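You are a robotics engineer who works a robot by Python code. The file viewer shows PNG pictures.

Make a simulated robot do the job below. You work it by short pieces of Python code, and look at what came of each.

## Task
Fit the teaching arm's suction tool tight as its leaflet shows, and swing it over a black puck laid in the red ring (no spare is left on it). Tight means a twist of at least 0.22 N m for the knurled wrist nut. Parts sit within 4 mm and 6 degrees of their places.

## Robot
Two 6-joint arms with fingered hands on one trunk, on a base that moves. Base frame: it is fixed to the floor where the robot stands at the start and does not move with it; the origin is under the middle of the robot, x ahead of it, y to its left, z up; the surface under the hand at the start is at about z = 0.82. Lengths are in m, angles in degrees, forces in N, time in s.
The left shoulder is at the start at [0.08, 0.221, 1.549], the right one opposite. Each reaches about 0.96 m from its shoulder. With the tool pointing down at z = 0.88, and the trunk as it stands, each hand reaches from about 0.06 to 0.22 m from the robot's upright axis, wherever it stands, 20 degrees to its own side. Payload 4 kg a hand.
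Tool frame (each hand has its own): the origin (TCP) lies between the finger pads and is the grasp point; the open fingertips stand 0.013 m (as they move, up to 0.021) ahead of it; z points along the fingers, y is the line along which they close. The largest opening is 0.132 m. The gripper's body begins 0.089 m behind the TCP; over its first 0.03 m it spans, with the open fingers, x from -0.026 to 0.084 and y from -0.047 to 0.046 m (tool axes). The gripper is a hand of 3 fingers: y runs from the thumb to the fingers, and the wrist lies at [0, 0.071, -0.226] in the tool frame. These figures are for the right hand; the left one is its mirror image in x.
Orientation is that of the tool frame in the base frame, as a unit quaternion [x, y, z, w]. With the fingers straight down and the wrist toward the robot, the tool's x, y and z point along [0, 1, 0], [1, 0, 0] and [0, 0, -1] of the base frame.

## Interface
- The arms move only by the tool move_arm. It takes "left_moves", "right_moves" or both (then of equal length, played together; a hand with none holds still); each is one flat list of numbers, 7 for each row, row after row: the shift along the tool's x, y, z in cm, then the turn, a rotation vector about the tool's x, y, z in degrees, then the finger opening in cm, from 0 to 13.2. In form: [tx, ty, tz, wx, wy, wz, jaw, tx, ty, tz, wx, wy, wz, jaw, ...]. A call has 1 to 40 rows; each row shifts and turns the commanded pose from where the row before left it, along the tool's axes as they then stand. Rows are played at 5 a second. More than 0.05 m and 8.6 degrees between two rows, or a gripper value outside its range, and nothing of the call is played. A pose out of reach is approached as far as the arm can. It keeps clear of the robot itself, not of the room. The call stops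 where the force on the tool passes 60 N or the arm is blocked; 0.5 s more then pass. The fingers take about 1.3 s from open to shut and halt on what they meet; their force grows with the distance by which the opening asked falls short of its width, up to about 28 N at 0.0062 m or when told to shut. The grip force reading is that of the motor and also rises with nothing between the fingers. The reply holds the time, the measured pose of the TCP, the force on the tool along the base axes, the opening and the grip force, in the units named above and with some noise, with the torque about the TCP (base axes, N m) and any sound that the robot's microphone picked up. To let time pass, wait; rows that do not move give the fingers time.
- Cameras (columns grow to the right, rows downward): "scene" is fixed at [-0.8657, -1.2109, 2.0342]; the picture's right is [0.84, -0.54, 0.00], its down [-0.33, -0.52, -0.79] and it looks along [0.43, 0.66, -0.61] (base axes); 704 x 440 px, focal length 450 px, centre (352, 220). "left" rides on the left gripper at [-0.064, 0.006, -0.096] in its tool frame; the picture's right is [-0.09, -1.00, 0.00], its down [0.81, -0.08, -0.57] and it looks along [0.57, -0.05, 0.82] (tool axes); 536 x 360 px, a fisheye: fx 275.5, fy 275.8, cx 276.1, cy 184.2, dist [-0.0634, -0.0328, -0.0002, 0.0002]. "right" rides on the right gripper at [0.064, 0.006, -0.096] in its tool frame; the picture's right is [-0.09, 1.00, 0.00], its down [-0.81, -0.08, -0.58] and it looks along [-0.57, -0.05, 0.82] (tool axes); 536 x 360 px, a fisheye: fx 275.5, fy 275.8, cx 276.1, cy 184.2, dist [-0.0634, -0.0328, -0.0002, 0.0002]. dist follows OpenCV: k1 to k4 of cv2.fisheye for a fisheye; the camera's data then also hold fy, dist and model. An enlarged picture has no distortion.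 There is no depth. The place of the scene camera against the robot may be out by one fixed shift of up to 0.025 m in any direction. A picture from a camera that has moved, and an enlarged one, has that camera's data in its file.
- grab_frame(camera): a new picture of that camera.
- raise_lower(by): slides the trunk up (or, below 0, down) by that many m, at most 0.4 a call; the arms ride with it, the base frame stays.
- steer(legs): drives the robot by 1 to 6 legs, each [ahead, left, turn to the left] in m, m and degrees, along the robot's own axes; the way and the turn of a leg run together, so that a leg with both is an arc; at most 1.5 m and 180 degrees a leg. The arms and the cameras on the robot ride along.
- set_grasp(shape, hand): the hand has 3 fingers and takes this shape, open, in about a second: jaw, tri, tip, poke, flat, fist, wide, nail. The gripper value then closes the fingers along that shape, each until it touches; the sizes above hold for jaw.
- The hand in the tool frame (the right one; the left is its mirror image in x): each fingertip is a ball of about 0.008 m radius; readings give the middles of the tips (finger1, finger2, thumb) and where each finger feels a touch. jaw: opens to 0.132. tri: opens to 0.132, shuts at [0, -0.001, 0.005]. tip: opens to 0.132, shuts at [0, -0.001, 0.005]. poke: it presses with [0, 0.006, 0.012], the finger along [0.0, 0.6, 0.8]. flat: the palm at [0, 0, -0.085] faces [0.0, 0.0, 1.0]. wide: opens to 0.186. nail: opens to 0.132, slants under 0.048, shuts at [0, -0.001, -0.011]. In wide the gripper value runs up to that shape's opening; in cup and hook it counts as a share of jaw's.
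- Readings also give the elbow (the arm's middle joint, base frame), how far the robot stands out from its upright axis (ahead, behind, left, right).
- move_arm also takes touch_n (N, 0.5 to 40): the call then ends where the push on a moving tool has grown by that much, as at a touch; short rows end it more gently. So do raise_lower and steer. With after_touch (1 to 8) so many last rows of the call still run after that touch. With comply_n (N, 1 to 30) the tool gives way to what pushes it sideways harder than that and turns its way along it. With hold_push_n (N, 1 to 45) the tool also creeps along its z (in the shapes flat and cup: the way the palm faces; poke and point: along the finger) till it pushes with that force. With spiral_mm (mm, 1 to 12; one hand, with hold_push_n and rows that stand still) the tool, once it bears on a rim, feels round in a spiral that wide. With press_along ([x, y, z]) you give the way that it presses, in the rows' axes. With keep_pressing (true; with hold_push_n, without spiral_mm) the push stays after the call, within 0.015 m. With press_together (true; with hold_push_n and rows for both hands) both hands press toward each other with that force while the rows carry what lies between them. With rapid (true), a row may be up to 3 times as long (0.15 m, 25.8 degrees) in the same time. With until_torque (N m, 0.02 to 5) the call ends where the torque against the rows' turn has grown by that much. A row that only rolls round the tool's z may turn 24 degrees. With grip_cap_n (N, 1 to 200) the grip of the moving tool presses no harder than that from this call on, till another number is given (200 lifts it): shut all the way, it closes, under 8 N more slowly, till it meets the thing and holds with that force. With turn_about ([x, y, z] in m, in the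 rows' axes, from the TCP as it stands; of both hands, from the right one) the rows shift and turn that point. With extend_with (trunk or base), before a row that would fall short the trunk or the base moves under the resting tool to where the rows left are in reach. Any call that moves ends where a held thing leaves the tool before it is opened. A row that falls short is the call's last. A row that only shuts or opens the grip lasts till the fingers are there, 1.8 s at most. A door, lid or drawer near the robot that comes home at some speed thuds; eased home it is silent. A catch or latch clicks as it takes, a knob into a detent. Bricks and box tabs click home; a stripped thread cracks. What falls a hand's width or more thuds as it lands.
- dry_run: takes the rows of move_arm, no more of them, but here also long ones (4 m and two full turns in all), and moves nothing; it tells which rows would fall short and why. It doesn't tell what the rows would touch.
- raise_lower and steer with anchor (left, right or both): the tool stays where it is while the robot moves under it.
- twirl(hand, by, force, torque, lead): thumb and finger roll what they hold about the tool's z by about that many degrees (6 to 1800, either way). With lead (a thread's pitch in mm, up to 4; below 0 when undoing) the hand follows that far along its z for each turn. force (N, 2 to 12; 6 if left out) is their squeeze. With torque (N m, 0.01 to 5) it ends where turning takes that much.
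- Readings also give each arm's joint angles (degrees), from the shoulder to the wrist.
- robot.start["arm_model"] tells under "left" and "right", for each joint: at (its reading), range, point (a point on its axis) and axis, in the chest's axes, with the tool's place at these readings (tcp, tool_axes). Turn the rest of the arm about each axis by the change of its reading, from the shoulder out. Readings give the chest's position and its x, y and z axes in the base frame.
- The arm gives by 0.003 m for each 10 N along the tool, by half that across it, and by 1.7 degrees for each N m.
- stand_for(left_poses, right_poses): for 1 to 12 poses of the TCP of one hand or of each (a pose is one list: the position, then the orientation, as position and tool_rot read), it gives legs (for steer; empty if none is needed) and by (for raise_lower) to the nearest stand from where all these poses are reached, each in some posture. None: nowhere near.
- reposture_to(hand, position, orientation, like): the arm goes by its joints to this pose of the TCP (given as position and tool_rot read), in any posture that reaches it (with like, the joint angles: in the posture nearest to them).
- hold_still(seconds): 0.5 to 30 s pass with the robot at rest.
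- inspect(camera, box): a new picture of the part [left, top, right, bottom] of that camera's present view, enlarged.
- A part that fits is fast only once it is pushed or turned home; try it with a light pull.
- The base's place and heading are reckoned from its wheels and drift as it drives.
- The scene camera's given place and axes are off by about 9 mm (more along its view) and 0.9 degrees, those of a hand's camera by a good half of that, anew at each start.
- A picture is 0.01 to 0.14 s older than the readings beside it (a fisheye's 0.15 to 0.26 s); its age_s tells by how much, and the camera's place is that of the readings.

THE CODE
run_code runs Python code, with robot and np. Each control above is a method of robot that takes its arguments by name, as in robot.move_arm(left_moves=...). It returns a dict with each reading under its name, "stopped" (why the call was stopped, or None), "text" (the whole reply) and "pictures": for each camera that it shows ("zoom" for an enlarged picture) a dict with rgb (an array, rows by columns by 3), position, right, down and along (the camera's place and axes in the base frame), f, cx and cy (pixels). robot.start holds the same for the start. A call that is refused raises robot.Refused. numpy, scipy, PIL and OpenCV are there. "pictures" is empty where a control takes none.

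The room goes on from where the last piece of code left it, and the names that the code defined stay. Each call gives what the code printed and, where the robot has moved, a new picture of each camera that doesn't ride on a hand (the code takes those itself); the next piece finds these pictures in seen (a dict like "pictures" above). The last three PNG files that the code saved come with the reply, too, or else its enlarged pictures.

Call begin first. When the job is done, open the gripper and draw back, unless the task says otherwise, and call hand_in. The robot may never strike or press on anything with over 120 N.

Request:
begin()

```text
The code runs in /workdir/runs/start0.
clock: 0.0
left_position: [0.7284, 0.2213, 1.0178]
left_tool_rot: [0.686, 0.685, 0.175, 0.175]
left_ft_force: [0.1, 0.9, -0.7]
left_torque: [-0.02, 0.02, -0.02]
left_opening: 0.1319
left_grip_force: 0.0
left_shape: jaw
left_fingertips: [[-0.0119, 0.0739, 0.0053], [0.0122, 0.0742, 0.0048], [-0.0005, -0.0748, 0.004]]
left_joint angles: [0.0, 36.7, 0.0, 56.7, 0.0, -104.5, 0.0]
left_elbow: [0.3369, 0.2225, 1.2706]
right_position: [0.6231, -0.0706, 0.9853]
right_tool_rot: [0.707, 0.707, 0.0, -0.001]
right_ft_force: [-0.2, 0.1, 0.6]
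right_torque: [-0.03, -0.02, -0.01]
right_opening: 0.1318
right_grip_force: 0.1
right_shape: jaw
right_fingertips: [[0.0116, 0.0739, 0.0054], [-0.0117, 0.0732, 0.0047], [0.0002, -0.0749, 0.0045]]
right_joint angles: [-13.8, 47.9, 0.0, 29.4, 9.8, -116.0, 15.0]
right_elbow: [0.373, -0.1466, 1.3249]
trunk travel left (down, up): [-0.802, 0.038]
robot x, y, heading: [0.0022, -0.006, 0.1]
stands out: [0.807, 0.29, 0.293, 0.307]
chest position: [0.006, 0.0003, 1.5482]
chest axes: [[1.0, 0.0, -0.0037], [0.0, 1.0, -0.0004], [0.0037, 0.0004, 1.0]]
at 0 s; pictures: scene
```

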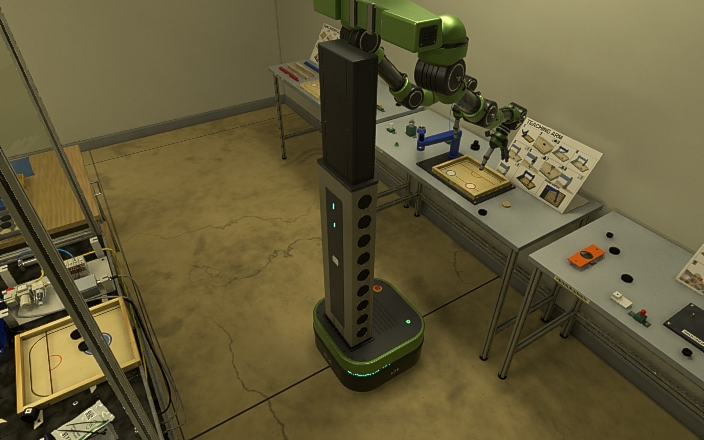

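```python
from PIL import Image
import json
def save(p,name):
    Image.fromarray(np.asarray(p['rgb']).astype(np.uint8)).save(name)
print(robot.start.keys())
print(robot.start['arm_model'])
r=robot.inspect(camera='scene',box=[380,90,620,240]); save(r['pictures']['zoom'],'a.png')
r=robot.grab_frame(camera='left'); save(r['pictures']['left'],'b.png'); print({k:v for k,v in r['pictures']['left'].items() if k!='rgb'})
r=robot.grab_frame(camera='right'); save(r['pictures']['right'],'c.png'); print({k:v for k,v in r['pictures']['right'].items() if k!='rgb'})
print(r['text'])
```

```text
dict_keys(['stopped', 'text', 'clock', 'left_position', 'left_tool_rot', 'left_ft_force', 'left_torque', 'left_opening', 'left_grip_force', 'left_shape', 'left_fingertips', 'left_joint angles', 'left_elbow', 'right_position', 'right_tool_rot', 'right_ft_force', 'right_torque', 'right_opening', 'right_grip_force', 'right_shape', 'right_fingertips', 'right_joint angles', 'right_elbow', 'trunk travel left (down, up)', 'robot x, y, heading', 'stands out', 'chest position', 'chest axes', 'pictures', 'arm_model'])
{'left': {'at': [0.0, 36.65, 0.0, 56.69, 0.0, -104.55, 0.01], 'range': [[-107.0, 107.0], [-66.0, 124.0], [0.0, 0.0], [2.0, 147.0], [-164.0, 164.0], [-115.0, 115.0], [-172.0, 172.0]], 'point': [[0.0738, 0.2201, 0.1041], [0.0742, 0.2201, 0.0005], [0.1417, 0.2202, -0.0895], [0.3295, 0.2203, -0.2767], [0.4411, 0.2203, -0.3078], [0.6733, 0.2203, -0.2934], [0.6599, 0.2203, -0.3621]], 'axis': [[-0.0037, -0.0004, 1.0], [0.0001, -1.0, -0.0004], [0.0, 0.0, 0.0], [0.0001, -1.0, -0.0004], [-0.9981, 0.0, -0.062], [0.0001, -1.0, -0.0005], [0.1906, -0.0004, 0.9817]], 'slides': [False, False, False, False, False, False, False], 'tcp': [0.7208, 0.2204, -0.525], 'tool_axes': [[-0.0001, 1.0, 0.0005], [0.8745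, -0.0001, 0.485], [0.485, 0.0005, -0.8745]]}, 'right': {'at': [-13.83, 47.89, 0.0, 29.42, 9.81, -116.02, 15.04], 'range': [[-107.0, 107.0], [-66.0, 124.0], [0.0, 0.0], [2.0, 147.0], [-164.0, 164.0], [-115.0, 115.0], [-172.0, 172.0]], 'point': [[0.0738, -0.2216, 0.1039], [0.0742, -0.2215, 0.0003], [0.1555, -0.2015, -0.0748], [0.3699, -0.1488, -0.2218], [0.4657, -0.1253, -0.2825], [0.6862, -0.071, -0.3328], [0.6415, -0.071, -0.3866]], 'axis': [[0.0037, 0.0004, -1.0], [0.2391, -0.971, 0.0005], [0.0, 0.0, 0.0], [0.2391, -0.971, 0.0005], [0.9481, 0.2334, -0.216], [0.1999, -0.9657, -0.166], [-0.6381, 0.0003, -0.7699]], 'slides': [False, False, False, False, False, False, False], 'tcp': [0.6168, -0.0709, -0.5588], 'tool_axes': [[0.0, 1.0, 0.0004], [1.0, 0.0, 0.0061], [0.0061, 0.0004, -1.0]]}}
{'position': array([0.6882, 0.1588, 1.1054]), 'right': array([-0.874 , -0.0929, -0.477 ]), 'down': array([-0.3423,  0.8145,  0.4685]), 'along': array([ 0.345 ,  0.5727, -0.7436]), 'f': 275.5, 'cx': 276.1, 'cy': 184.2, 'fy': 275.8, 'dist': array([-0.0634, -0.0328, -0.0002,  0.0002]), 'model': 'fisheye', 'age_s': 0.18}
{'position': array([ 0.6322, -0.0047,  1.0815]), 'right': array([ 0.9957, -0.0925, -0.002 ]), 'down': array([-0.0745, -0.8149,  0.5748]), 'along': array([-0.0547, -0.5723, -0.8183]), 'f': 275.5, 'cx': 276.1, 'cy': 184.2, 'fy': 275.8, 'dist': array([-0.0634, -0.0328, -0.0002,  0.0002]), 'model': 'fisheye', 'age_s': 0.226}
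taken
at 0 s; pictures: a.png, b.png, c.png
```

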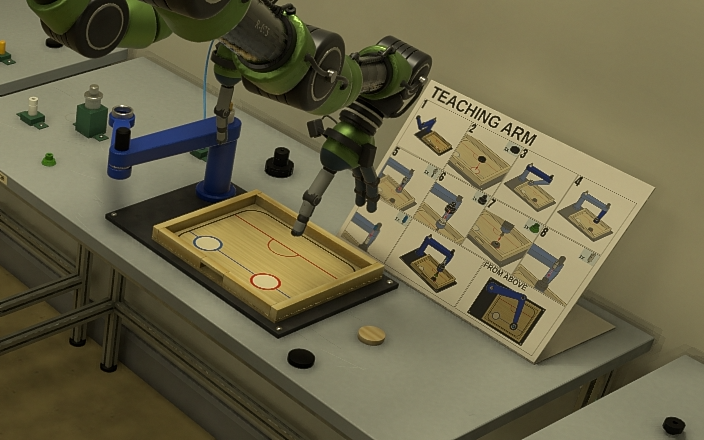

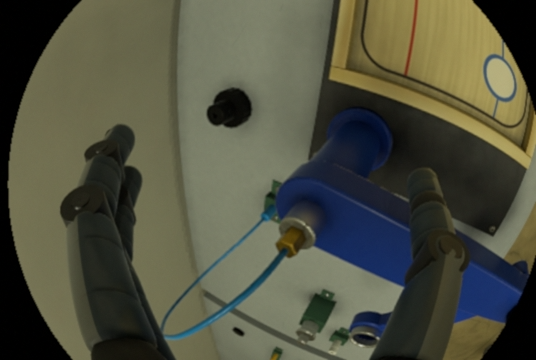

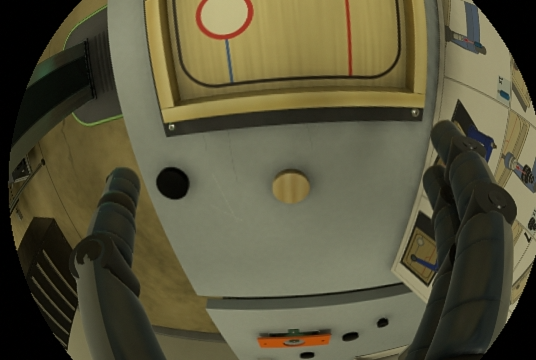

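```python
r=robot.inspect(camera='scene',box=[495,112,605,212]); save(r['pictures']['zoom'],'a.png'); print(r['pictures']['zoom']['rgb'].shape)
r=robot.inspect(camera='scene',box=[380,105,490,175]); save(r['pictures']['zoom'],'b.png')
print({k:v for k,v in r['pictures']['zoom'].items() if k!='rgb'})
r=robot.inspect(camera='scene',box=[410,140,530,220]); save(r['pictures']['zoom'],'c.png')
```

```text
(440, 704, 3)
{'position': array([-0.8657, -1.2109,  2.0342]), 'right': array([ 0.8409, -0.5412,  0.    ]), 'down': array([-0.3316, -0.5152, -0.7903]), 'along': array([ 0.4277,  0.6646, -0.6127]), 'f': 2825.6, 'cx': -169.7, 'cy': 722.9, 'age_s': 0.038}
at 0 s; pictures: a.png, b.png, c.png
```

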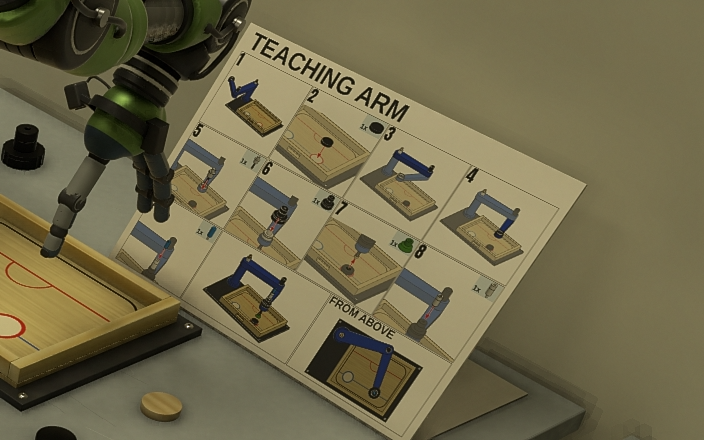

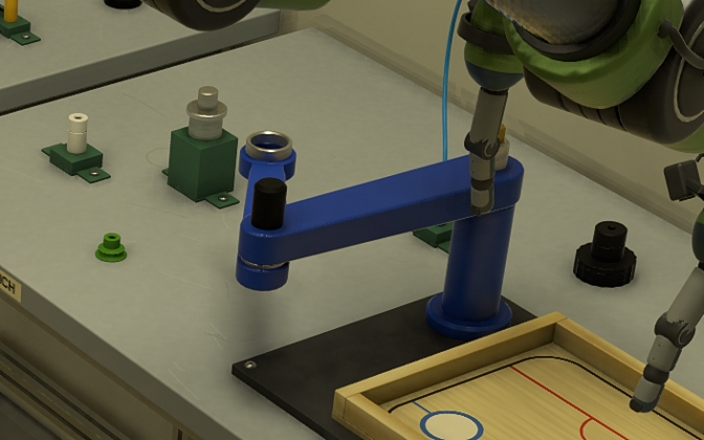

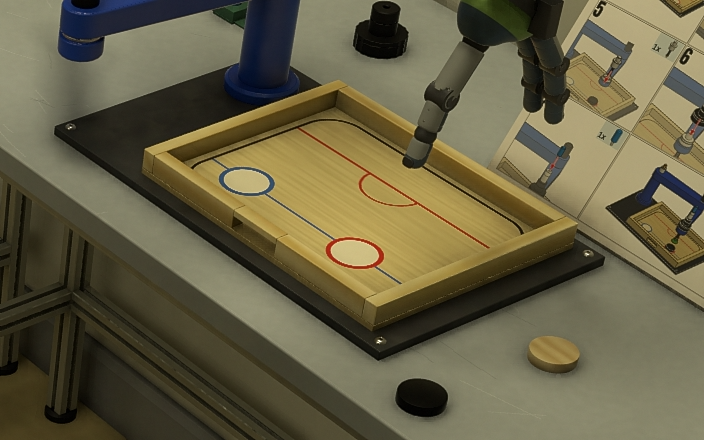

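```python
import cv2
from scipy.spatial.transform import Rotation as Rot
S={'r':robot.start}
def upd(r):
    if 'left_position' in r: S['r']=r
    return r
def pose(h):
    r=S['r']; return np.array(r[h+'_position']), Rot.from_quat(r[h+'_tool_rot']).as_matrix()
def ray(p,u,v):
    if p.get('model')=='fisheye':
        K=np.array([[p['f'],0,p['cx']],[0,p['fy'],p['cy']],[0,0,1.]])
        x,y=cv2.fisheye.undistortPoints(np.array([[[u,v]]],float),K,np.array(p['dist'],float))[0,0]
    else:
        x=(u-p['cx'])/p['f']; y=(v-p['cy'])/p.get('fy',p['f'])
    d=np.array(p['right'])*x+np.array(p['down'])*y+np.array(p['along'])
    return np.array(p['position']),d/np.linalg.norm(d)
def onz(p,u,v,z):
    o,d=ray(p,u,v); return o+d*(z-o[2])/d[2]
def proj(p,X):
    X=np.atleast_2d(X)-np.array(p['position'])
    c=np.stack([X@p['right'],X@p['down'],X@p['along']],1)
    if p.get('model')=='fisheye':
        r=np.hypot(c[:,0],c[:,1]); th=np.arctan2(r,c[:,2]); k=p['dist']
        td=th*(1+k[0]*th**2+k[1]*th**4+k[2]*th**6+k[3]*th**8)
        o=np.stack([p['f']*td*c[:,0]/r+p['cx'],p['fy']*td*c[:,1]/r+p['cy']],1)
    else:
        o=np.stack([p['f']*c[:,0]/c[:,2]+p['cx'],p.get('fy',p['f'])*c[:,1]/c[:,2]+p['cy']],1)
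    return o if len(o)>1 else o[0]
def tri(obs):
    A=np.zeros((3,3));b=np.zeros(3);R=[]
    for p,u,v in obs:
        o,d=ray(p,u,v);M=np.eye(3)-np.outer(d,d);A+=M;b+=M@o;R.append((M,o))
    X=np.linalg.solve(A,b)
    return X,[round(float(np.linalg.norm(M@(X-o)))*1000,1) for M,o in R]
np.set_printoptions(precision=4,suppress=True)
sc=robot.start['pictures']['scene']
Lp=robot.grab_frame(camera='left')['pictures']['left'];Rp=robot.grab_frame(camera='right')['pictures']['right']
z1=robot.inspect(camera='scene',box=[380,90,620,240])['pictures']['zoom']
print('black puck',tri([(z1,301,355),(Rp,173,183)]))
print('wood puck',tri([(z1,371,332),(Rp,291,186)]))
print('red ring',tri([(z1,265,281),(Rp,225,14)]))
print('blue ring',tri([(z1,208,243),(Lp,500,78)]))
print('nut top',tri([(z1,281,151),(Lp,215,114)]))
for n,u,v in [('leaf br',537,363),('leaf bl',340,235),('cup',48,162),('white base',33,122),('green block',92,135),('table corner',654,338),('plate fl',106,215),('plate fr',277,336),('plate br',399,284)]:
    print(n,onz(z1,u,v,0.82))
```

```text
black puck (array([ 0.4976, -0.1678,  0.8332]), [2.6, 2.6])
wood puck (array([ 0.6335, -0.1846,  0.8328]), [2.3, 2.3])
red ring (array([0.5906, 0.0052, 0.8398]), [2.9, 2.9])
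blue ring (array([0.5912, 0.1423, 0.8411]), [3.1, 3.1])
nut top (array([0.8892, 0.2743, 0.8705]), [2.8, 2.8])
leaf br [ 0.8033 -0.3681  0.82  ]
leaf bl [0.8311 0.0577 0.82  ]
cup [0.5618 0.5473 0.82  ]
white base [0.638  0.6973 0.82  ]
green block [0.7025 0.5889 0.82  ]
table corner [ 1.0133 -0.4258  0.82  ]
plate fl [0.5294 0.3331 0.82  ]
plate fr [ 0.5197 -0.1017  0.82  ]
plate br [ 0.7966 -0.1045  0.82  ]
at 0 s; pictures: 010_zoom.png
```

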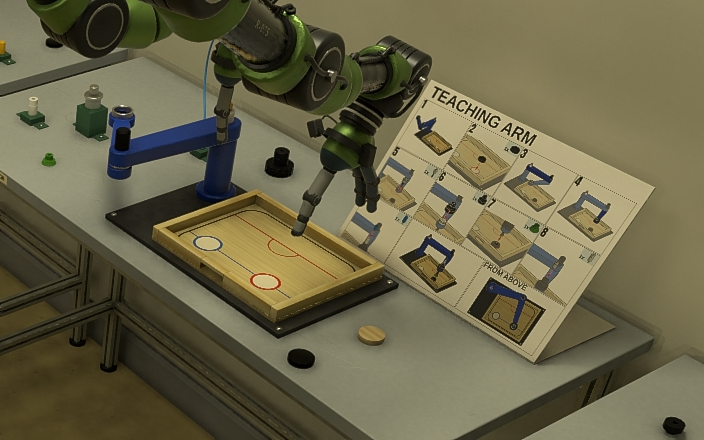

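```python
JAW={'left':13.2,'right':13.2}
def mkrows(p0,R0,p1,R1,j0,j1,step=0.03,astep=7,n=None):
    rv=Rot.from_matrix(R0.T@R1).as_rotvec()
    if n is None: n=max(1,int(np.ceil(np.linalg.norm(p1-p0)/step)),int(np.ceil(np.degrees(np.linalg.norm(rv))/astep)))
    rows=[];R=R0.copy();dR=Rot.from_rotvec(rv/n).as_matrix()
    for i in range(n):
        t=R.T@((p1-p0)/n)*100
        rows.append(list(t)+list(np.degrees(rv/n))+[j0+(j1-j0)*(i+1)/n]);R=R@dR
    return rows
def flat(rows): return [float(x) for r in rows for x in r]
def brief(r,h):
    R=Rot.from_quat(r[h+'_tool_rot']).as_matrix()
    print(h,'t',r['clock'],'p',np.array(r[h+'_position']),'y',R[:,1].round(3),'z',R[:,2].round(3),'F',r[h+'_ft_force'],'T',r[h+'_torque'],'op',r[h+'_opening'],'g',r[h+'_grip_force'],'J',r[h+'_joint angles'],'STOP',r['stopped'])
def plan(h,wps,step=0.03,astep=7,jaw=None):
    p,R=pose(h);rows=[];j=JAW[h] if jaw is None else jaw
    for w in wps:
        p1=np.array(w[0],float) if w[0] is not None else p
        R1=w[1] if len(w)>1 and w[1] is not None else R
        rows+=mkrows(p,R,p1,R1,j,j,step,astep);p,R=p1,R1
    return rows
def dry(h,wps,**k):
    rows=plan(h,wps,step=0.2,astep=30)
    r=robot.dry_run(**{h+'_moves':flat(rows)});print(r['text']);return r
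def go(h,wps,step=0.03,astep=7,jaw=None,quiet=False,**k):
    rows=plan(h,wps,step,astep,jaw)
    if jaw is not None: JAW[h]=jaw
    for i in range(0,len(rows),40):
        r=upd(robot.move_arm(**{h+'_moves':flat(rows[i:i+40])},**k))
        if r['stopped']: break
    if not quiet: brief(r,h)
    return r
def Rdown(yaw=0):
    # tool y heading = yaw (deg) from base x
    return Rot.from_euler('z',yaw,degrees=True).as_matrix()@np.array([[0,1,0],[1,0,0],[0,0,-1.]]).T
def rot(ax,a): return Rot.from_rotvec(np.array(ax,float)/np.linalg.norm(ax)*np.radians(a)).as_matrix()
Rv=rot([0,1,0],-15)@Rdown(90)
print(Rv)
dry('right',[([0.62,-0.15,1.08],None),([0.64,-0.16,1.08],Rv)])
Rv2=rot([0,1,0],-55)@Rdown(0)@rot([0,1,0],35)
print(Rv2, Rv2@np.array([-0.57,-0.05,0.82]))
dry('right',[([0.62,-0.15,1.08],None),([0.68,-0.16,1.08],Rv2)])
```

```text
[[-0.9659  0.      0.2588]
 [ 0.      1.      0.    ]
 [-0.2588  0.     -0.9659]]
right hand would fall short: row 1, 2, 3, 4, 5 (row 1: joint 5 at its end (1 is at the shoulder); short by 0.122 m and 0.0 degrees; another posture of the arm reaches the last pose; with extend_with the robot looks for a place from which the rows are in reach)
right fingertips at the last pose, as now bent (base frame): [[0.628, -0.086, 1.074], [0.651, -0.086, 1.08], [0.639, -0.235, 1.078]]
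[[-0.4698  0.5736  0.671 ]
 [ 0.8192  0.      0.5736]
 [ 0.329   0.8192 -0.4698]] [ 0.7894  0.0034 -0.6138]
right hand would fall short: row 1, 2, 3, 4 (row 1: joint 5 at its end (1 is at the shoulder); short by 0.122 m and 0.0 degrees; another posture of the arm reaches the last pose; with extend_with the robot looks for a place from which the rows are in reach)
right fingertips at the last pose, as now bent (base frame): [[0.718, -0.147, 1.144], [0.73, -0.167, 1.137], [0.638, -0.158, 1.019]]
at 0 s; pictures: scene
```

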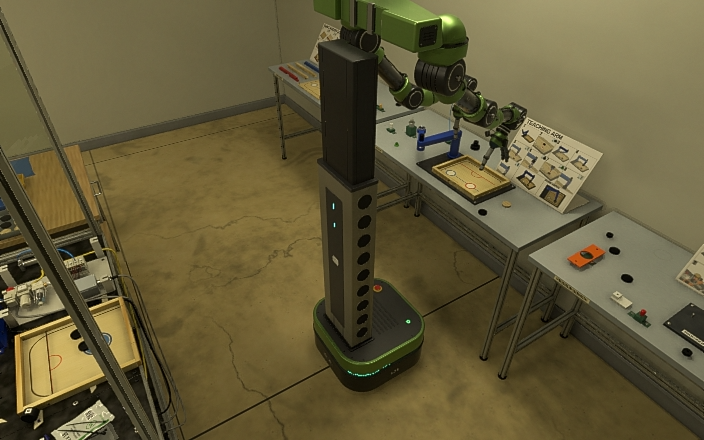

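```python
from scipy.optimize import least_squares
AM=robot.start['arm_model']
IDX=[0,1,3,4,5,6]
def fk_chest(h,q,pts=False):
    m=AM[h];R=np.eye(3);t=np.zeros(3);P=[]
    for i in range(7):
        a=np.array(m['axis'][i]);p=np.array(m['point'][i])
        P.append(R@p+t)
        if np.linalg.norm(a)<.5: continue
        Ri=rot(a,q[i]-m['at'][i]); t=t+R@(p-Ri@p); R=R@Ri
    T=R@np.array(m['tcp'])+t; A=R@np.array(m['tool_axes']).T
    return (T,A,P) if pts else (T,A)
def chest():
    r=S['r'];return np.array(r['chest position']),np.array(r['chest axes']).T
def fk(h,q,ch=None):
    c,C=ch or chest();T,A=fk_chest(h,q);return c+C@T,C@A
for h in ('left','right'):
    print(fk(h,S['r'][h+'_joint angles']),pose(h))
def ik(h,p,R,q0=None,ch=None,lim=True):
    rg=np.array(AM[h]['range'])[IDX]
    q0=np.array(S['r'][h+'_joint angles'] if q0 is None else q0,float)
    def f(x):
        q=np.zeros(7);q[IDX]=x;T,A=fk(h,q,ch)
        return np.r_[(T-p)*1000,np.degrees(Rot.from_matrix(A@R.T).as_rotvec())*3]
    x0=np.clip(q0[IDX],rg[:,0]+.01,rg[:,1]-.01)
    s=least_squares(f,x0,bounds=(rg[:,0],rg[:,1]),max_nfev=60) if lim else least_squares(f,x0,max_nfev=60)
    q=np.zeros(7);q[IDX]=s.x
    return q,np.linalg.norm(s.fun)
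def allik(h,p,R,ch=None):
    out=[]
    for j5 in (-140,-50,50,140):
      for j6 in (-70,70):
        for j7 in (-110,0,110):
            q,e=ik(h,np.array(p),R,[0,40,0,60,j5,j6,j7],ch)
            if e<1 and not any(np.abs(q-o).max()<2 for o in out): out.append(q)
    return [o.round(0) for o in out]
import time;t=time.time()
for yaw in range(-180,180,30):
    print(yaw,allik('right',[0.55,-0.1,0.88],Rdown(yaw)))
print(time.time()-t)
```

```text
(array([0.7256, 0.2205, 1.0211]), array([[ 0.0001,  0.8754,  0.4834],
       [ 1.    , -0.    ,  0.    ],
       [ 0.0001,  0.4834, -0.8754]])) (array([0.7284, 0.2213, 1.0178]), array([[ 0.0014,  0.8776,  0.4793],
       [ 1.    , -0.0014, -0.0003],
       [ 0.0003,  0.4793, -0.8776]]))
(array([ 0.6209, -0.0711,  0.9871]), array([[ 0.    ,  1.    ,  0.0026],
       [ 1.    , -0.    ,  0.0003],
       [ 0.0003,  0.0026, -1.    ]])) (array([ 0.6231, -0.0706,  0.9853]), array([[ 0.    ,  1.    , -0.0014],
       [ 1.    ,  0.    ,  0.0014],
       [ 0.0014, -0.0014, -1.    ]]))
-180 [array([ -17.,    7.,    0.,   77.,  -15.,  -46., -156.])]
-150 [array([ -12.,    7.,    0.,   77., -164.,   46.,  -25.]), array([-12.,   7.,   0.,  77.,  16., -46., 155.])]
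-120 [array([  -8.,   10.,    0.,   73., -144.,   61.,  -64.]), array([ -8.,  10.,   0.,  73.,  36., -61., 116.])]
-90 [array([  -6.,   16.,    0.,   64., -139.,   79.,  -91.]), array([ -6.,  16.,   0.,  64.,  41., -79.,  89.])]
-60 [array([ -7.,  23.,   0.,  54.,  36., -94.,  64.]), array([  -7.,   23.,    0.,   54., -144.,   94., -116.])]
-30 [array([  -9.,   31.,    0.,   42.,   25., -104.,   38.]), array([  -9.,   30.,    0.,   42., -155.,  104., -142.])]
0 [array([ -13.,   36.,    0.,   33.,    8., -108.,   12.])]
30 [array([ -16.,   36.,    0.,   33.,   -9., -108.,  -13.])]
60 [array([ -20.,   30.,    0.,   42.,  -25., -104.,  -39.]), array([-20.,  30.,   0.,  42., 155., 104., 141.])]
90 [array([-22.,  23.,   0.,  54., -37., -94., -65.]), array([-22.,  23.,   0.,  54., 143.,  94., 115.])]
120 [array([-23.,  16.,   0.,  65., -41., -78., -89.]), array([-23.,  16.,   0.,  65., 139.,  78.,  91.])]
150 [array([ -21.,   10.,    0.,   73.,  -35.,  -60., -117.]), array([-21.,  10.,   0.,  73., 145.,  60.,  63.])]
13.882005214691162
at 0 s; pictures: none, as the robot has not moved
```

```python
Rv=rot([0,1,0],-18)@Rdown(90)
w=[([0.60,-0.12,0.985],rot([0,1,0],-10)@Rdown(45)),([0.62,-0.16,1.0],Rv),([0.66,-0.16,1.06],Rv)]
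d=dry('right',w)
print(d.keys())
```

```text
right hand would fall short: row 1, 2, 3, 4, 5 (row 1: joint 5 at its end (1 is at the shoulder); short by 0.026 m and 21.0 degrees; another posture of the arm reaches the last pose; with extend_with the robot looks for a place from which the rows are in reach)
right fingertips at the last pose, as now bent (base frame): [[0.649, -0.086, 1.053], [0.671, -0.086, 1.061], [0.66, -0.235, 1.058]]
dict_keys(['stopped', 'text', 'right hand would fall short', 'right fingertips at the last pose, as now bent (base frame)', 'pictures'])
at 0 s; pictures: scene
```

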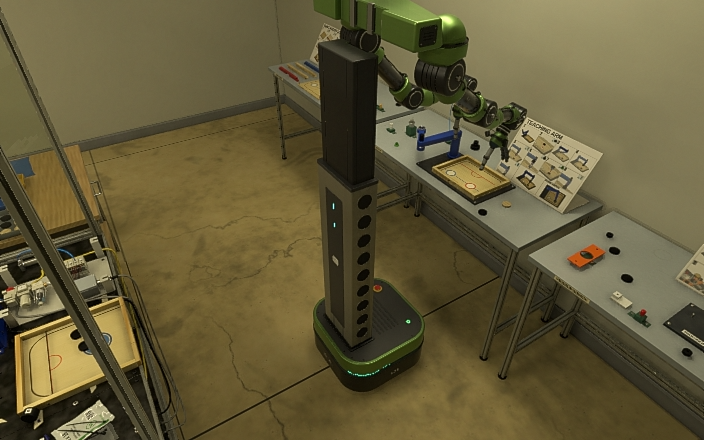

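```python
def jpath(h,wps,n=4):
    p,R=pose(h);q=np.array(S['r'][h+'_joint angles'])
    for w in wps:
        p1=np.array(w[0],float) if w[0] is not None else p
        R1=w[1] if len(w)>1 and w[1] is not None else R
        rv=Rot.from_matrix(R.T@R1).as_rotvec()
        for i in range(1,n+1):
            q,e=ik(h,p+(p1-p)*i/n,R@Rot.from_rotvec(rv*i/n).as_matrix(),q)
            print(q[IDX].round(0),round(e,1))
        p,R=p1,R1
jpath('right',w)
p,R=pose('right')
for a in (5,15):
    dry('right',[(p,rot([0,1,0],-a)@R)])
dry('right',[(p+[0,0,-0.02],R)])
```

```text
[ -15.   49.   27.    1. -115.    4.] 8.3
[ -15.   47.   29.   -7. -115.   -7.] 18.0
[ -15.   34.   53.  -16. -115.  -21.] 23.7
[ -16.   26.   67.  -24. -115.  -34.] 12.8
[ -16.   25.   70.  -31. -114.  -44.] 0.0
[ -17.   23.   74.  -36. -108.  -54.] 0.0
[ -16.   20.   78.  -41. -101.  -63.] 0.0
[-16.  17.  82. -43. -93. -72.] 0.0
[-15.  18.  82. -43. -94. -74.] 0.0
[-15.  20.  82. -43. -95. -75.] 0.0
[-15.  22.  82. -43. -96. -77.] 0.0
[-15.  24.  81. -43. -97. -78.] 0.0
right hand would fall short: row 1 (row 1: joint 5 at its end (1 is at the shoulder); short by 0.001 m and 4.0 degrees; no clear posture reaches the last pose from here; it does with the tool turned by [11.0, -11.0, 1.0] degrees about the base axes; with extend_with the robot looks for a place from which the rows are in reach)
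right fingertips at the last pose, as now bent (base frame): [[0.696, -0.059, 0.989], [0.696, -0.083, 0.989], [0.547, -0.071, 0.977]]
right hand would fall short: row 1 (row 1: joint 5 at its end (1 is at the shoulder); short by 0.001 m and 15.0 degrees; no clear posture reaches the last pose from here; it does with the base 0.45 m ahead and 0.0 to the left; it does with the tool turned by [14.0, 0.0, 4.0] degrees about the base axes; with extend_with the robot looks for a place from which the rows are in reach)
right fingertips at the last pose, as now bent (base frame): [[0.694, -0.059, 1.002], [0.694, -0.083, 1.002], [0.55, -0.071, 0.964]]
right hand would fall short: row 1 (row 1: the arm is stretched; short by 0.004 m and 0.0 degrees; no clear posture reaches the last pose from here; it does with the tool turned by [0.0, -15.0, 0.0] degrees about the base axes; with extend_with the robot looks for a place from which the rows are in reach)
right fingertips at the last pose, as now bent (base frame): [[0.696, -0.059, 0.962], [0.696, -0.083, 0.962], [0.547, -0.071, 0.963]]
at 0 s; pictures: scene
```

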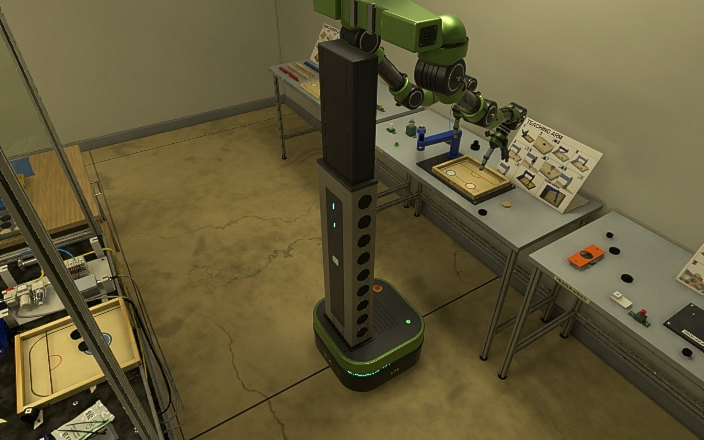

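```python
def jline(h,q1,n=6):
    q0=np.array(S['r'][h+'_joint angles'])
    for i in range(n+1):
        T,A=fk(h,q0+(np.array(q1)-q0)*i/n);print(T.round(3),A[:,2].round(2))
def repo(h,p,R,like=None):
    k={} if like is None else {'like':[float(x) for x in like]}
    r=upd(robot.reposture_to(hand=h,position=[float(x) for x in p],orientation=[float(x) for x in Rot.from_matrix(R).as_quat()],**k));brief(r,h);return r
q1,e=ik('right',np.array([0.66,-0.16,1.06]),Rv,[-15,24,0,81,-43,-97,-78]);print(q1,e)
jline('right',q1)
r=repo('right',[0.66,-0.16,1.06],Rv,q1)
def cam(h): return robot.grab_frame(camera=h)['pictures'][h]
def zoom(h,box): return robot.inspect(camera=h,box=[float(x) for x in box])['pictures']['zoom']
Rp=cam('right');save(Rp,'a.png')
```

```text
[-14.5039  23.9595   0.      81.3245 -43.4119 -97.2652 -77.8177] 1.5113536850660216e-12
[ 0.621 -0.071  0.987] [ 0.  0. -1.]
[ 0.648 -0.076  0.985] [ 0.15  0.06 -0.99]
[ 0.668 -0.082  0.991] [ 0.25  0.11 -0.96]
[ 0.678 -0.093  1.002] [ 0.3   0.14 -0.94]
[ 0.679 -0.109  1.017] [ 0.32  0.14 -0.94]
[ 0.673 -0.131  1.036] [ 0.32  0.09 -0.94]
[ 0.66 -0.16  1.06] [ 0.31  0.   -0.95]
right t 3.3 p [ 0.6596 -0.16    1.059 ] y [-0.001  1.     0.004] z [ 0.306  0.004 -0.952] F [1.1, -0.4, -1.3] T [0.03, 0.0, 0.01] op 0.1318 g 0.1 J [-14.5, 23.3, 0.0, 82.5, -43.3, -97.6, -78.2] STOP None
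at 3 s; pictures: scene, a.png
```

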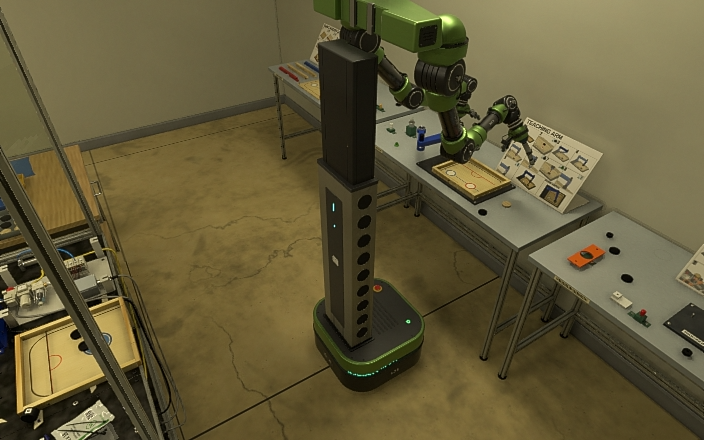

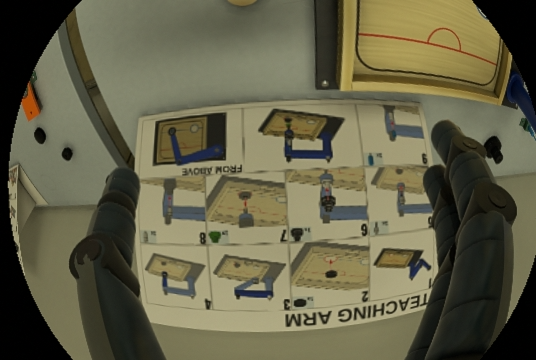

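```python
def flip(p): return np.asarray(p['rgb'])[::-1,::-1].astype(np.uint8)
def sheet(ims,name,cols=2,scale=1):
    h,w=ims[0].shape[:2];rows=(len(ims)+cols-1)//cols
    o=np.zeros((rows*h,cols*w,3),np.uint8)
    for i,m in enumerate(ims): o[(i//cols)*h:(i//cols+1)*h,(i%cols)*w:(i%cols+1)*w]=m
    if scale!=1:o=cv2.resize(o,None,fx=scale,fy=scale,interpolation=cv2.INTER_CUBIC)
    Image.fromarray(o).save(name)
def zc(h,u,v,w=100): return zoom(h,[u-w/2,v-w/3,u+w/2,v+w/3])
sheet([flip(zc('right',u,v,115)) for u,v in [(400,268),(328,275),(248,277),(176,275)]],'a.png',2,1.4)
sheet([flip(zc('right',u,v,115)) for u,v in [(398,198),(326,205),(246,208),(172,208)]],'b.png',2,1.4)
sheet([flip(zc('right',u,v,115)) for u,v in [(395,135),(300,137),(190,143)]],'c.png',2,1.4)
```

```text
at 3 s; pictures: a.png, b.png, c.png
```

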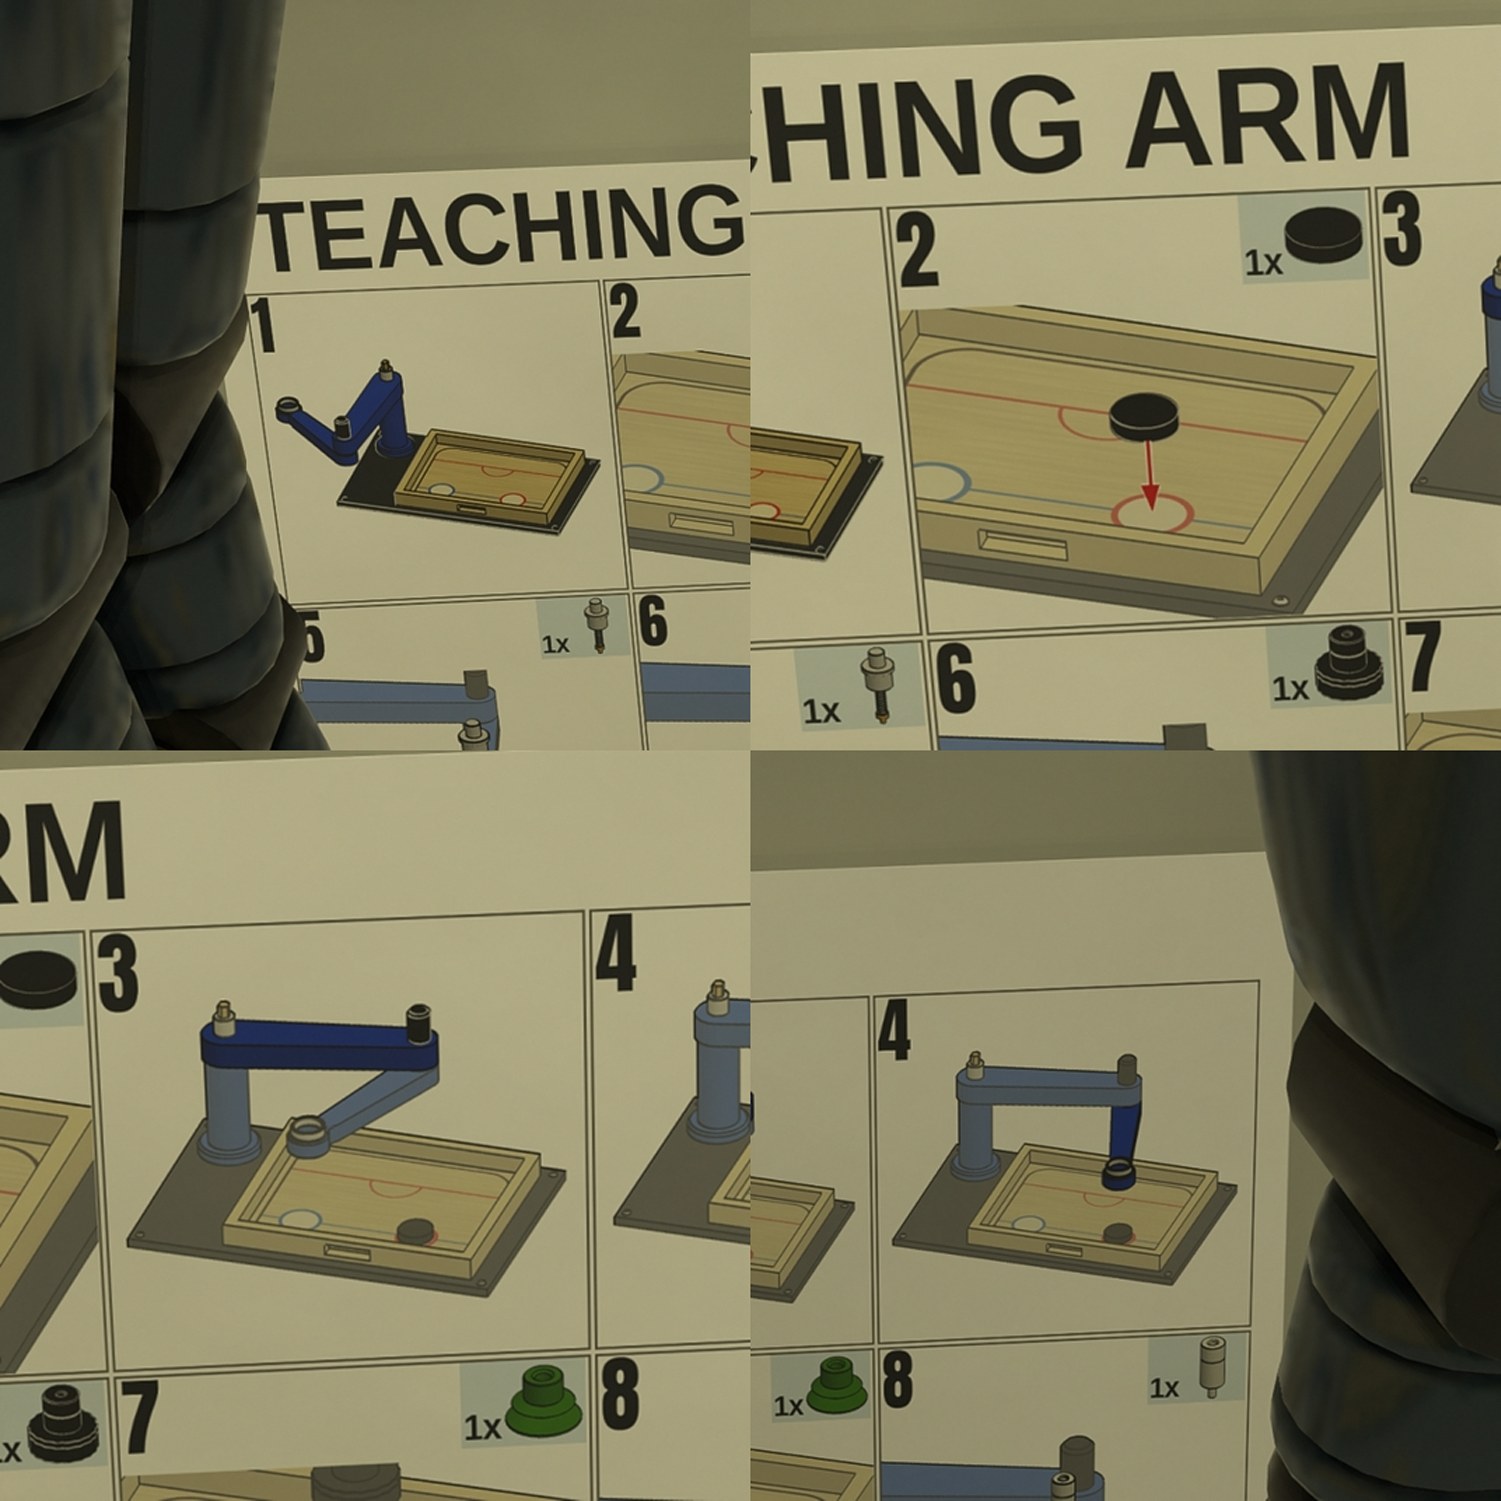

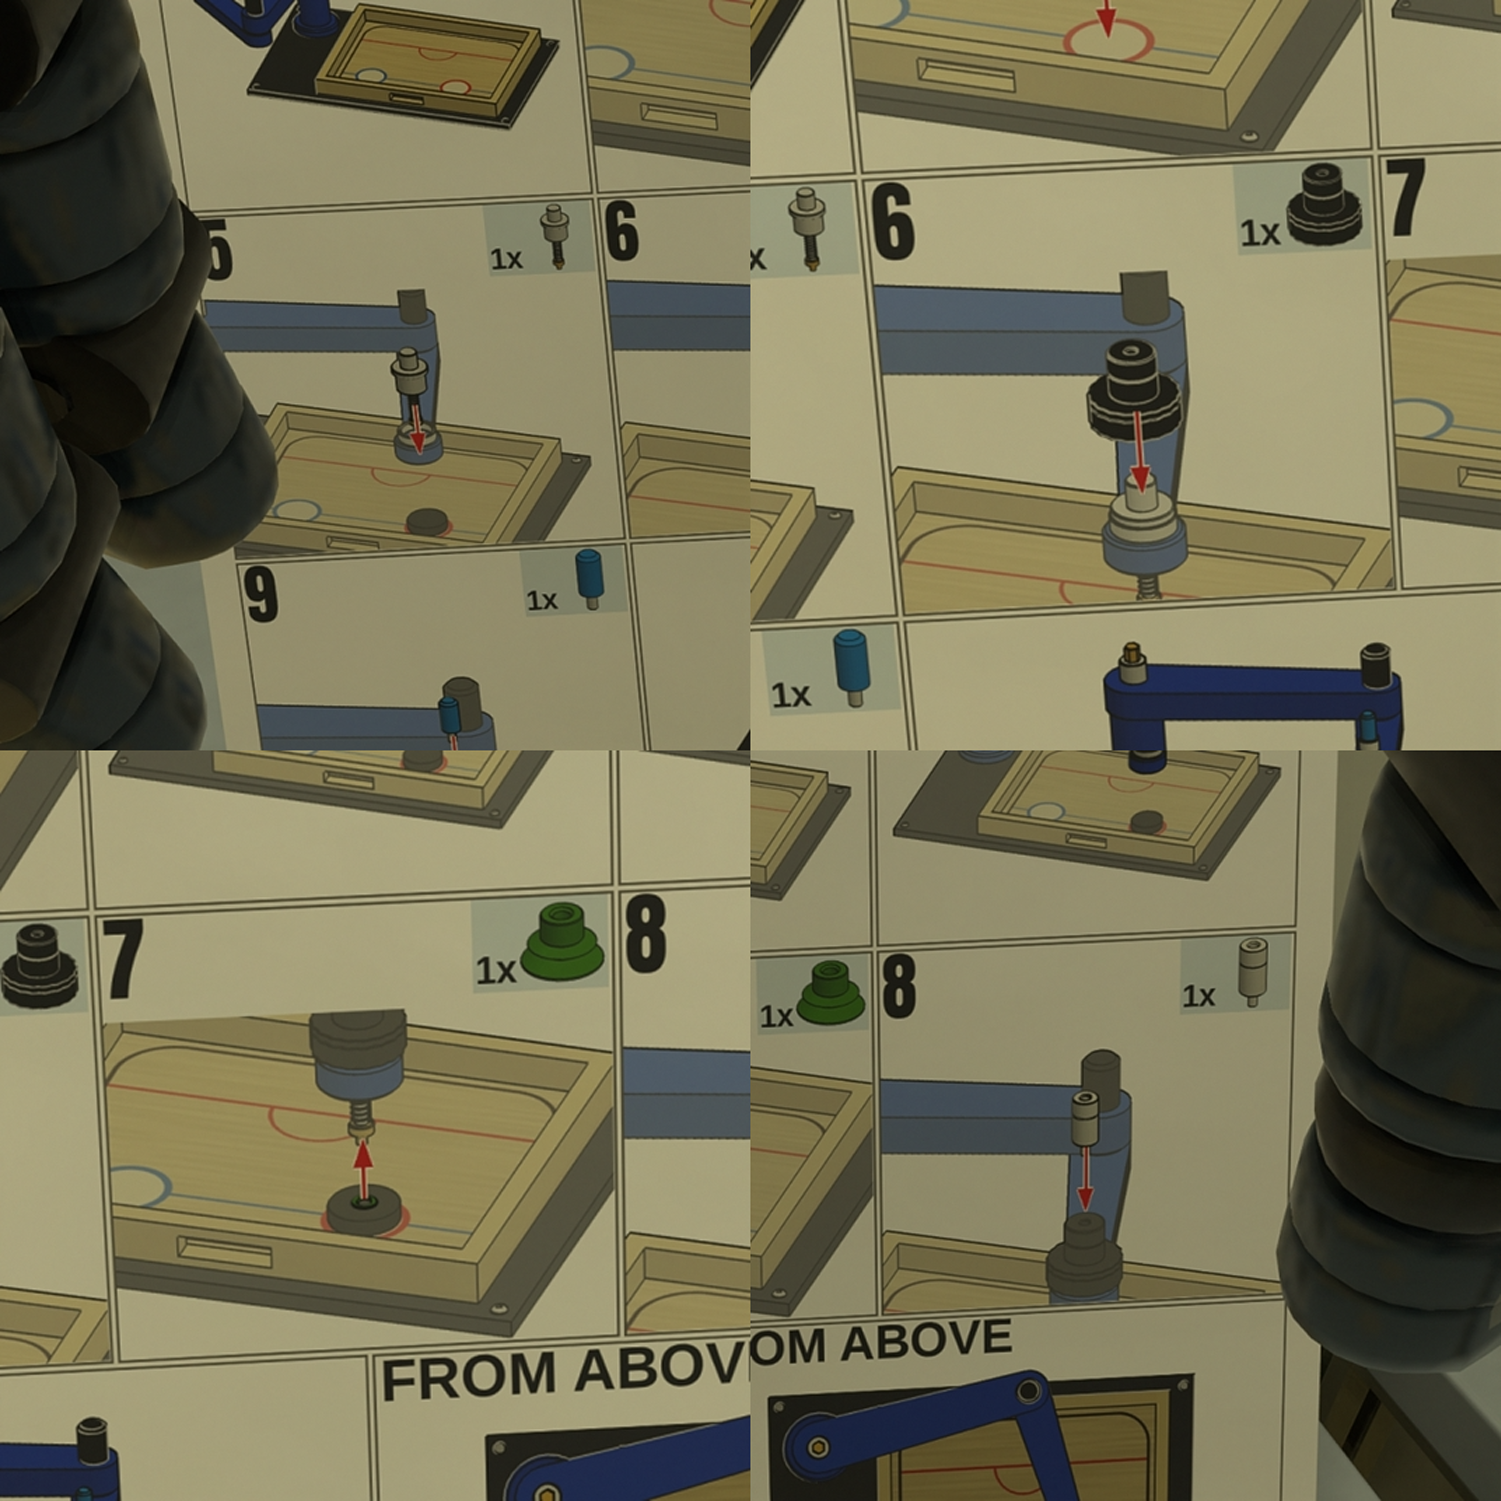

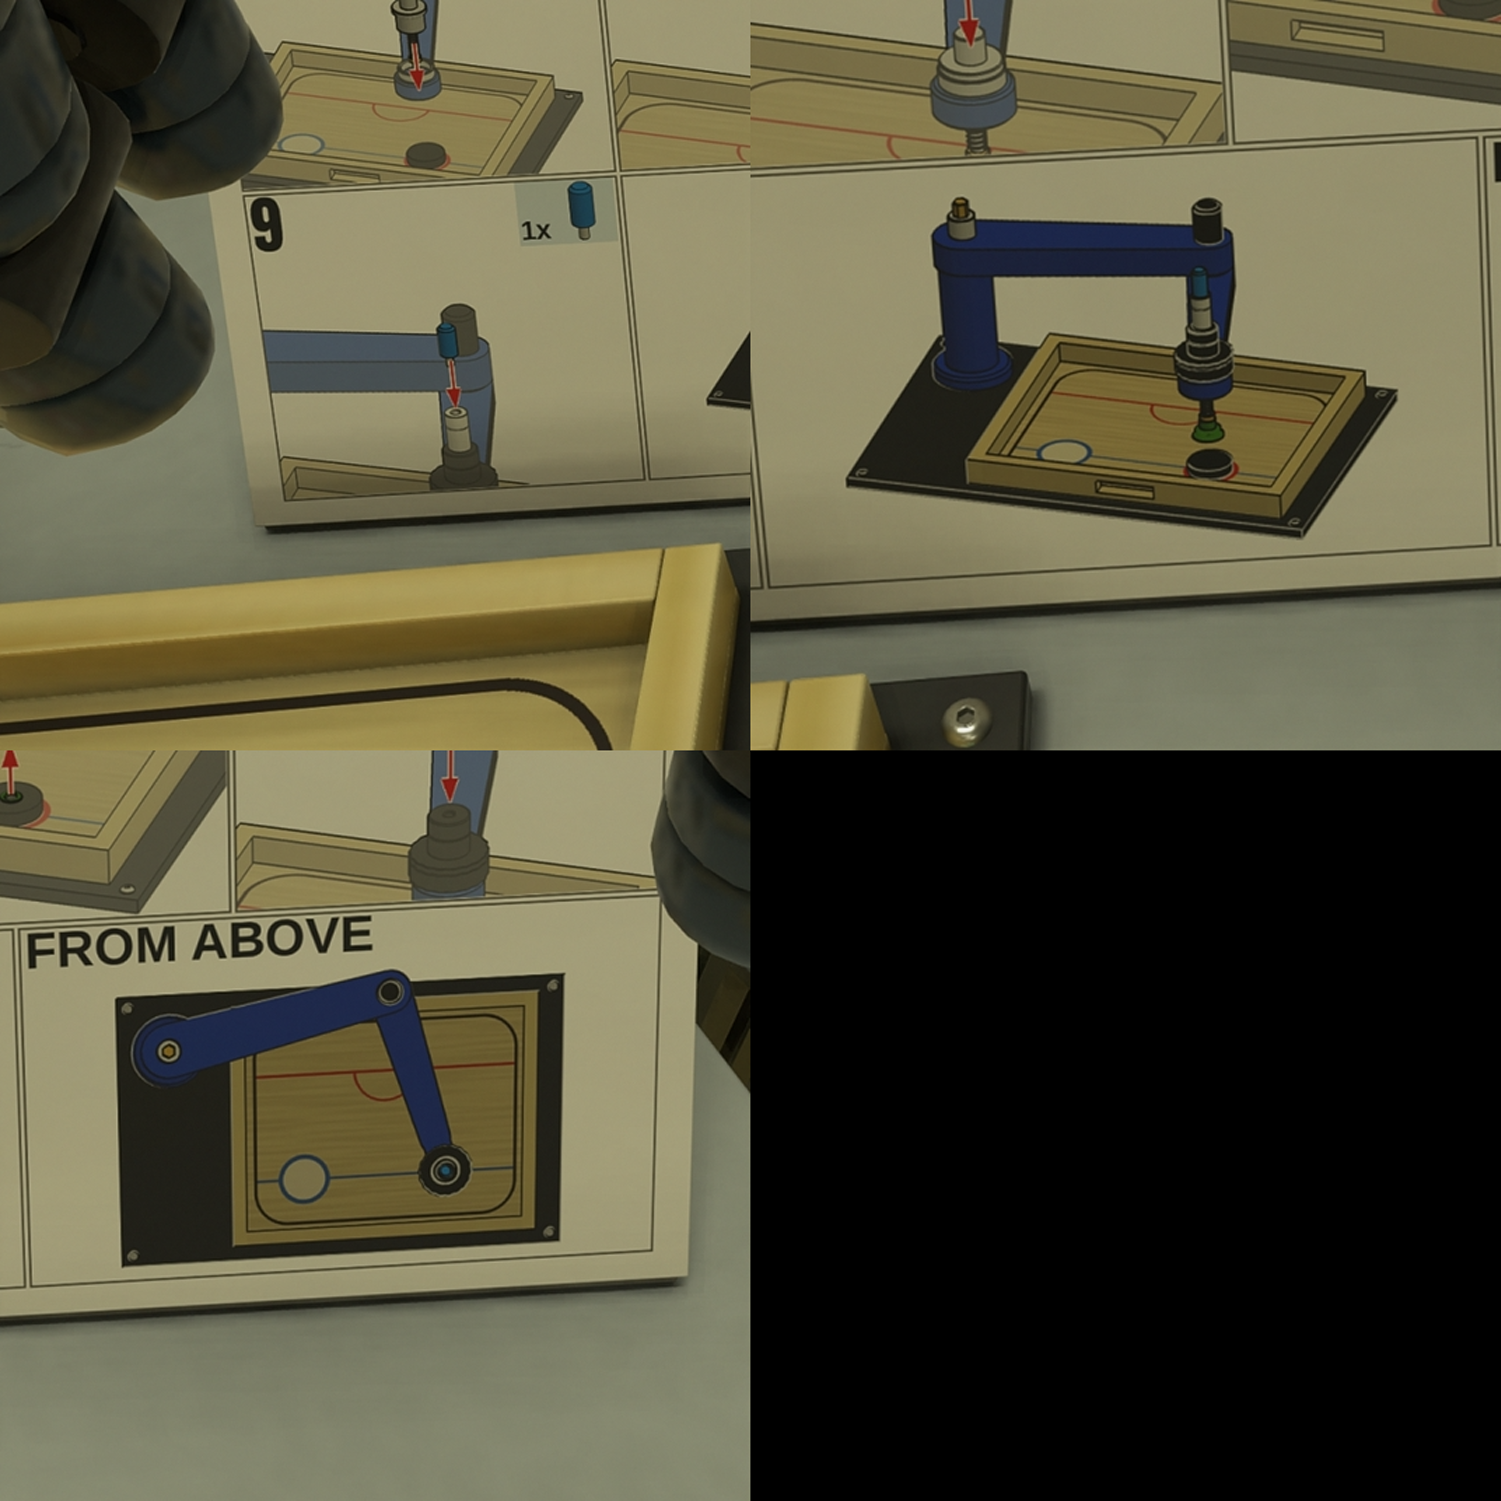

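```python
z1=zoom('scene',[370,60,530,200]);save(z1,'a.png')
print('shoulder top',tri([(z1,0,0),(Lp,290,243)]))
for u,v in [(290,243),(165,335),(270,212)]:
    o,d=ray(Lp,u,v);print(o,d,onz(Lp,u,v,1.0),onz(Lp,u,v,0.86))
Rl=Rdown(-100)
for pp in ([0.55,0.36,1.12],):
    print(allik('left',pp,Rl))
    q1,e=ik('left',np.array(pp),Rl,[0,20,0,80,40,-90,80]);print(q1,e);jline('left',q1)
p,R=pose('left')
jpath('left',[(p+[-0.1,0,0.0],rot([0,1,0],-10)@R)])
```

```text
shoulder top (array([0.4643, 0.4073, 1.1991]), [340.1, 340.1])
[0.6882 0.1588 1.1054] [ 0.2202  0.7271 -0.6503] [0.7239 0.2766 1.    ] [0.7713 0.4332 0.86  ]
[0.6882 0.1588 1.1054] [ 0.4203  0.8972 -0.1359] [1.0143 0.8548 1.    ] [1.4474 1.7793 0.86  ]
[0.6882 0.1588 1.1054] [ 0.328   0.6537 -0.6819] [0.7389 0.2598 1.    ] [0.8062 0.3941 0.86  ]
[array([   9.,   18.,    0.,  103.,  -39., -102., -123.]), array([  9.,  18.,   0., 103., 141., 102.,  57.])]
[ 34.5777  -7.6249   0.     117.0471  28.0977 -47.887  172.    ] 199.68552017202686
[0.724 0.221 1.021] [ 0.48  0.   -0.88]
[0.718 0.311 1.019] [ 0.55  0.3  -0.78]
[0.676 0.384 1.019] [ 0.43  0.51 -0.75]
[0.618 0.427 1.016] [ 0.24  0.54 -0.81]
[0.564 0.437 1.017] [ 0.15  0.38 -0.91]
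[0.531 0.425 1.037] [ 0.24  0.12 -0.96]
[0.515 0.408 1.087] [ 0.51 -0.12 -0.85]
[   0.   31.   66.    0. -105.   -0.] 0.0
[   0.   25.   75.    0. -106.   -0.] 0.0
[   0.   19.   83.    0. -106.   -0.] 0.0
[   0.   13.   91.    0. -105.   -0.] 0.0
at 3 s; pictures: a.png
```

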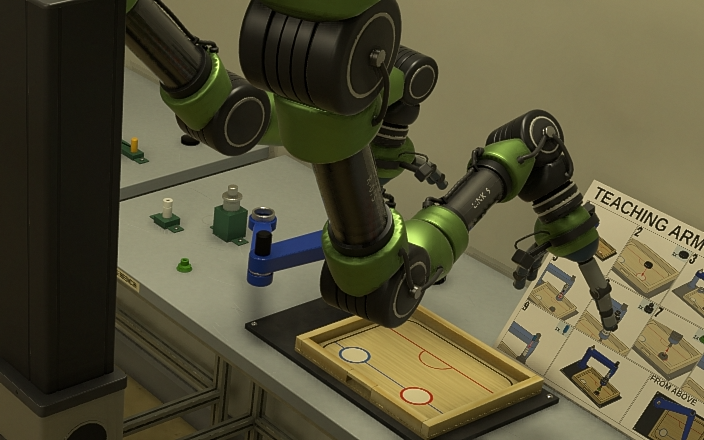

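```python
p,R=pose('left')
w=[(p+[-0.1,-0.01,0.02],rot([0,1,0],-10)@R),(p+[-0.14,-0.01,0.10],rot([0,1,0],-22)@R)]
jpath('left',w,2)
d=dry('left',w)
if 'left hand would fall short' not in d:
    go('left',w)
    q1,e=ik('left',np.array([0.55,0.38,1.12]),Rl,[9,18,0,103,-39,-102,-123]);print(q1,e);jline('left',q1)
```

```text
[  -1.   25.   77.    0. -108.    1.] 0.0
[  -1.   14.   93.    0. -108.    1.] 0.0
[  -1.    9.  105.   -0. -109.    1.] 0.0
[  -1.    4.  116.   -0. -109.    1.] 0.0
every row is in reach
left fingertips at the last pose, as now bent (base frame): [[0.638, 0.199, 1.173], [0.638, 0.223, 1.173], [0.542, 0.211, 1.059]]
left t 6.0 p [0.5878 0.2113 1.119 ] y [ 0.633 -0.003  0.774] z [ 0.774 -0.001 -0.633] F [0.6, 0.4, 0.4] T [0.02, -0.03, 0.0] op 0.1319 g 0.0 J [-1.7, 3.4, 0.0, 117.1, -0.4, -109.7, 1.5] STOP None
[  11.0823   18.1994    0.      101.9619  -37.6248 -100.724  -124.8686] 3.274356896277453e-13
[0.583 0.209 1.122] [ 0.78  0.   -0.63]
[0.6   0.221 1.126] [ 0.77 -0.1  -0.64]
[0.607 0.237 1.124] [ 0.7  -0.18 -0.69]
[0.605 0.26  1.118] [ 0.59 -0.22 -0.78]
[0.594 0.292 1.113] [ 0.42 -0.2  -0.88]
[0.575 0.333 1.112] [ 0.23 -0.13 -0.97]
[0.55 0.38 1.12] [ 0. -0. -1.]
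at 6 s; pictures: scene
```

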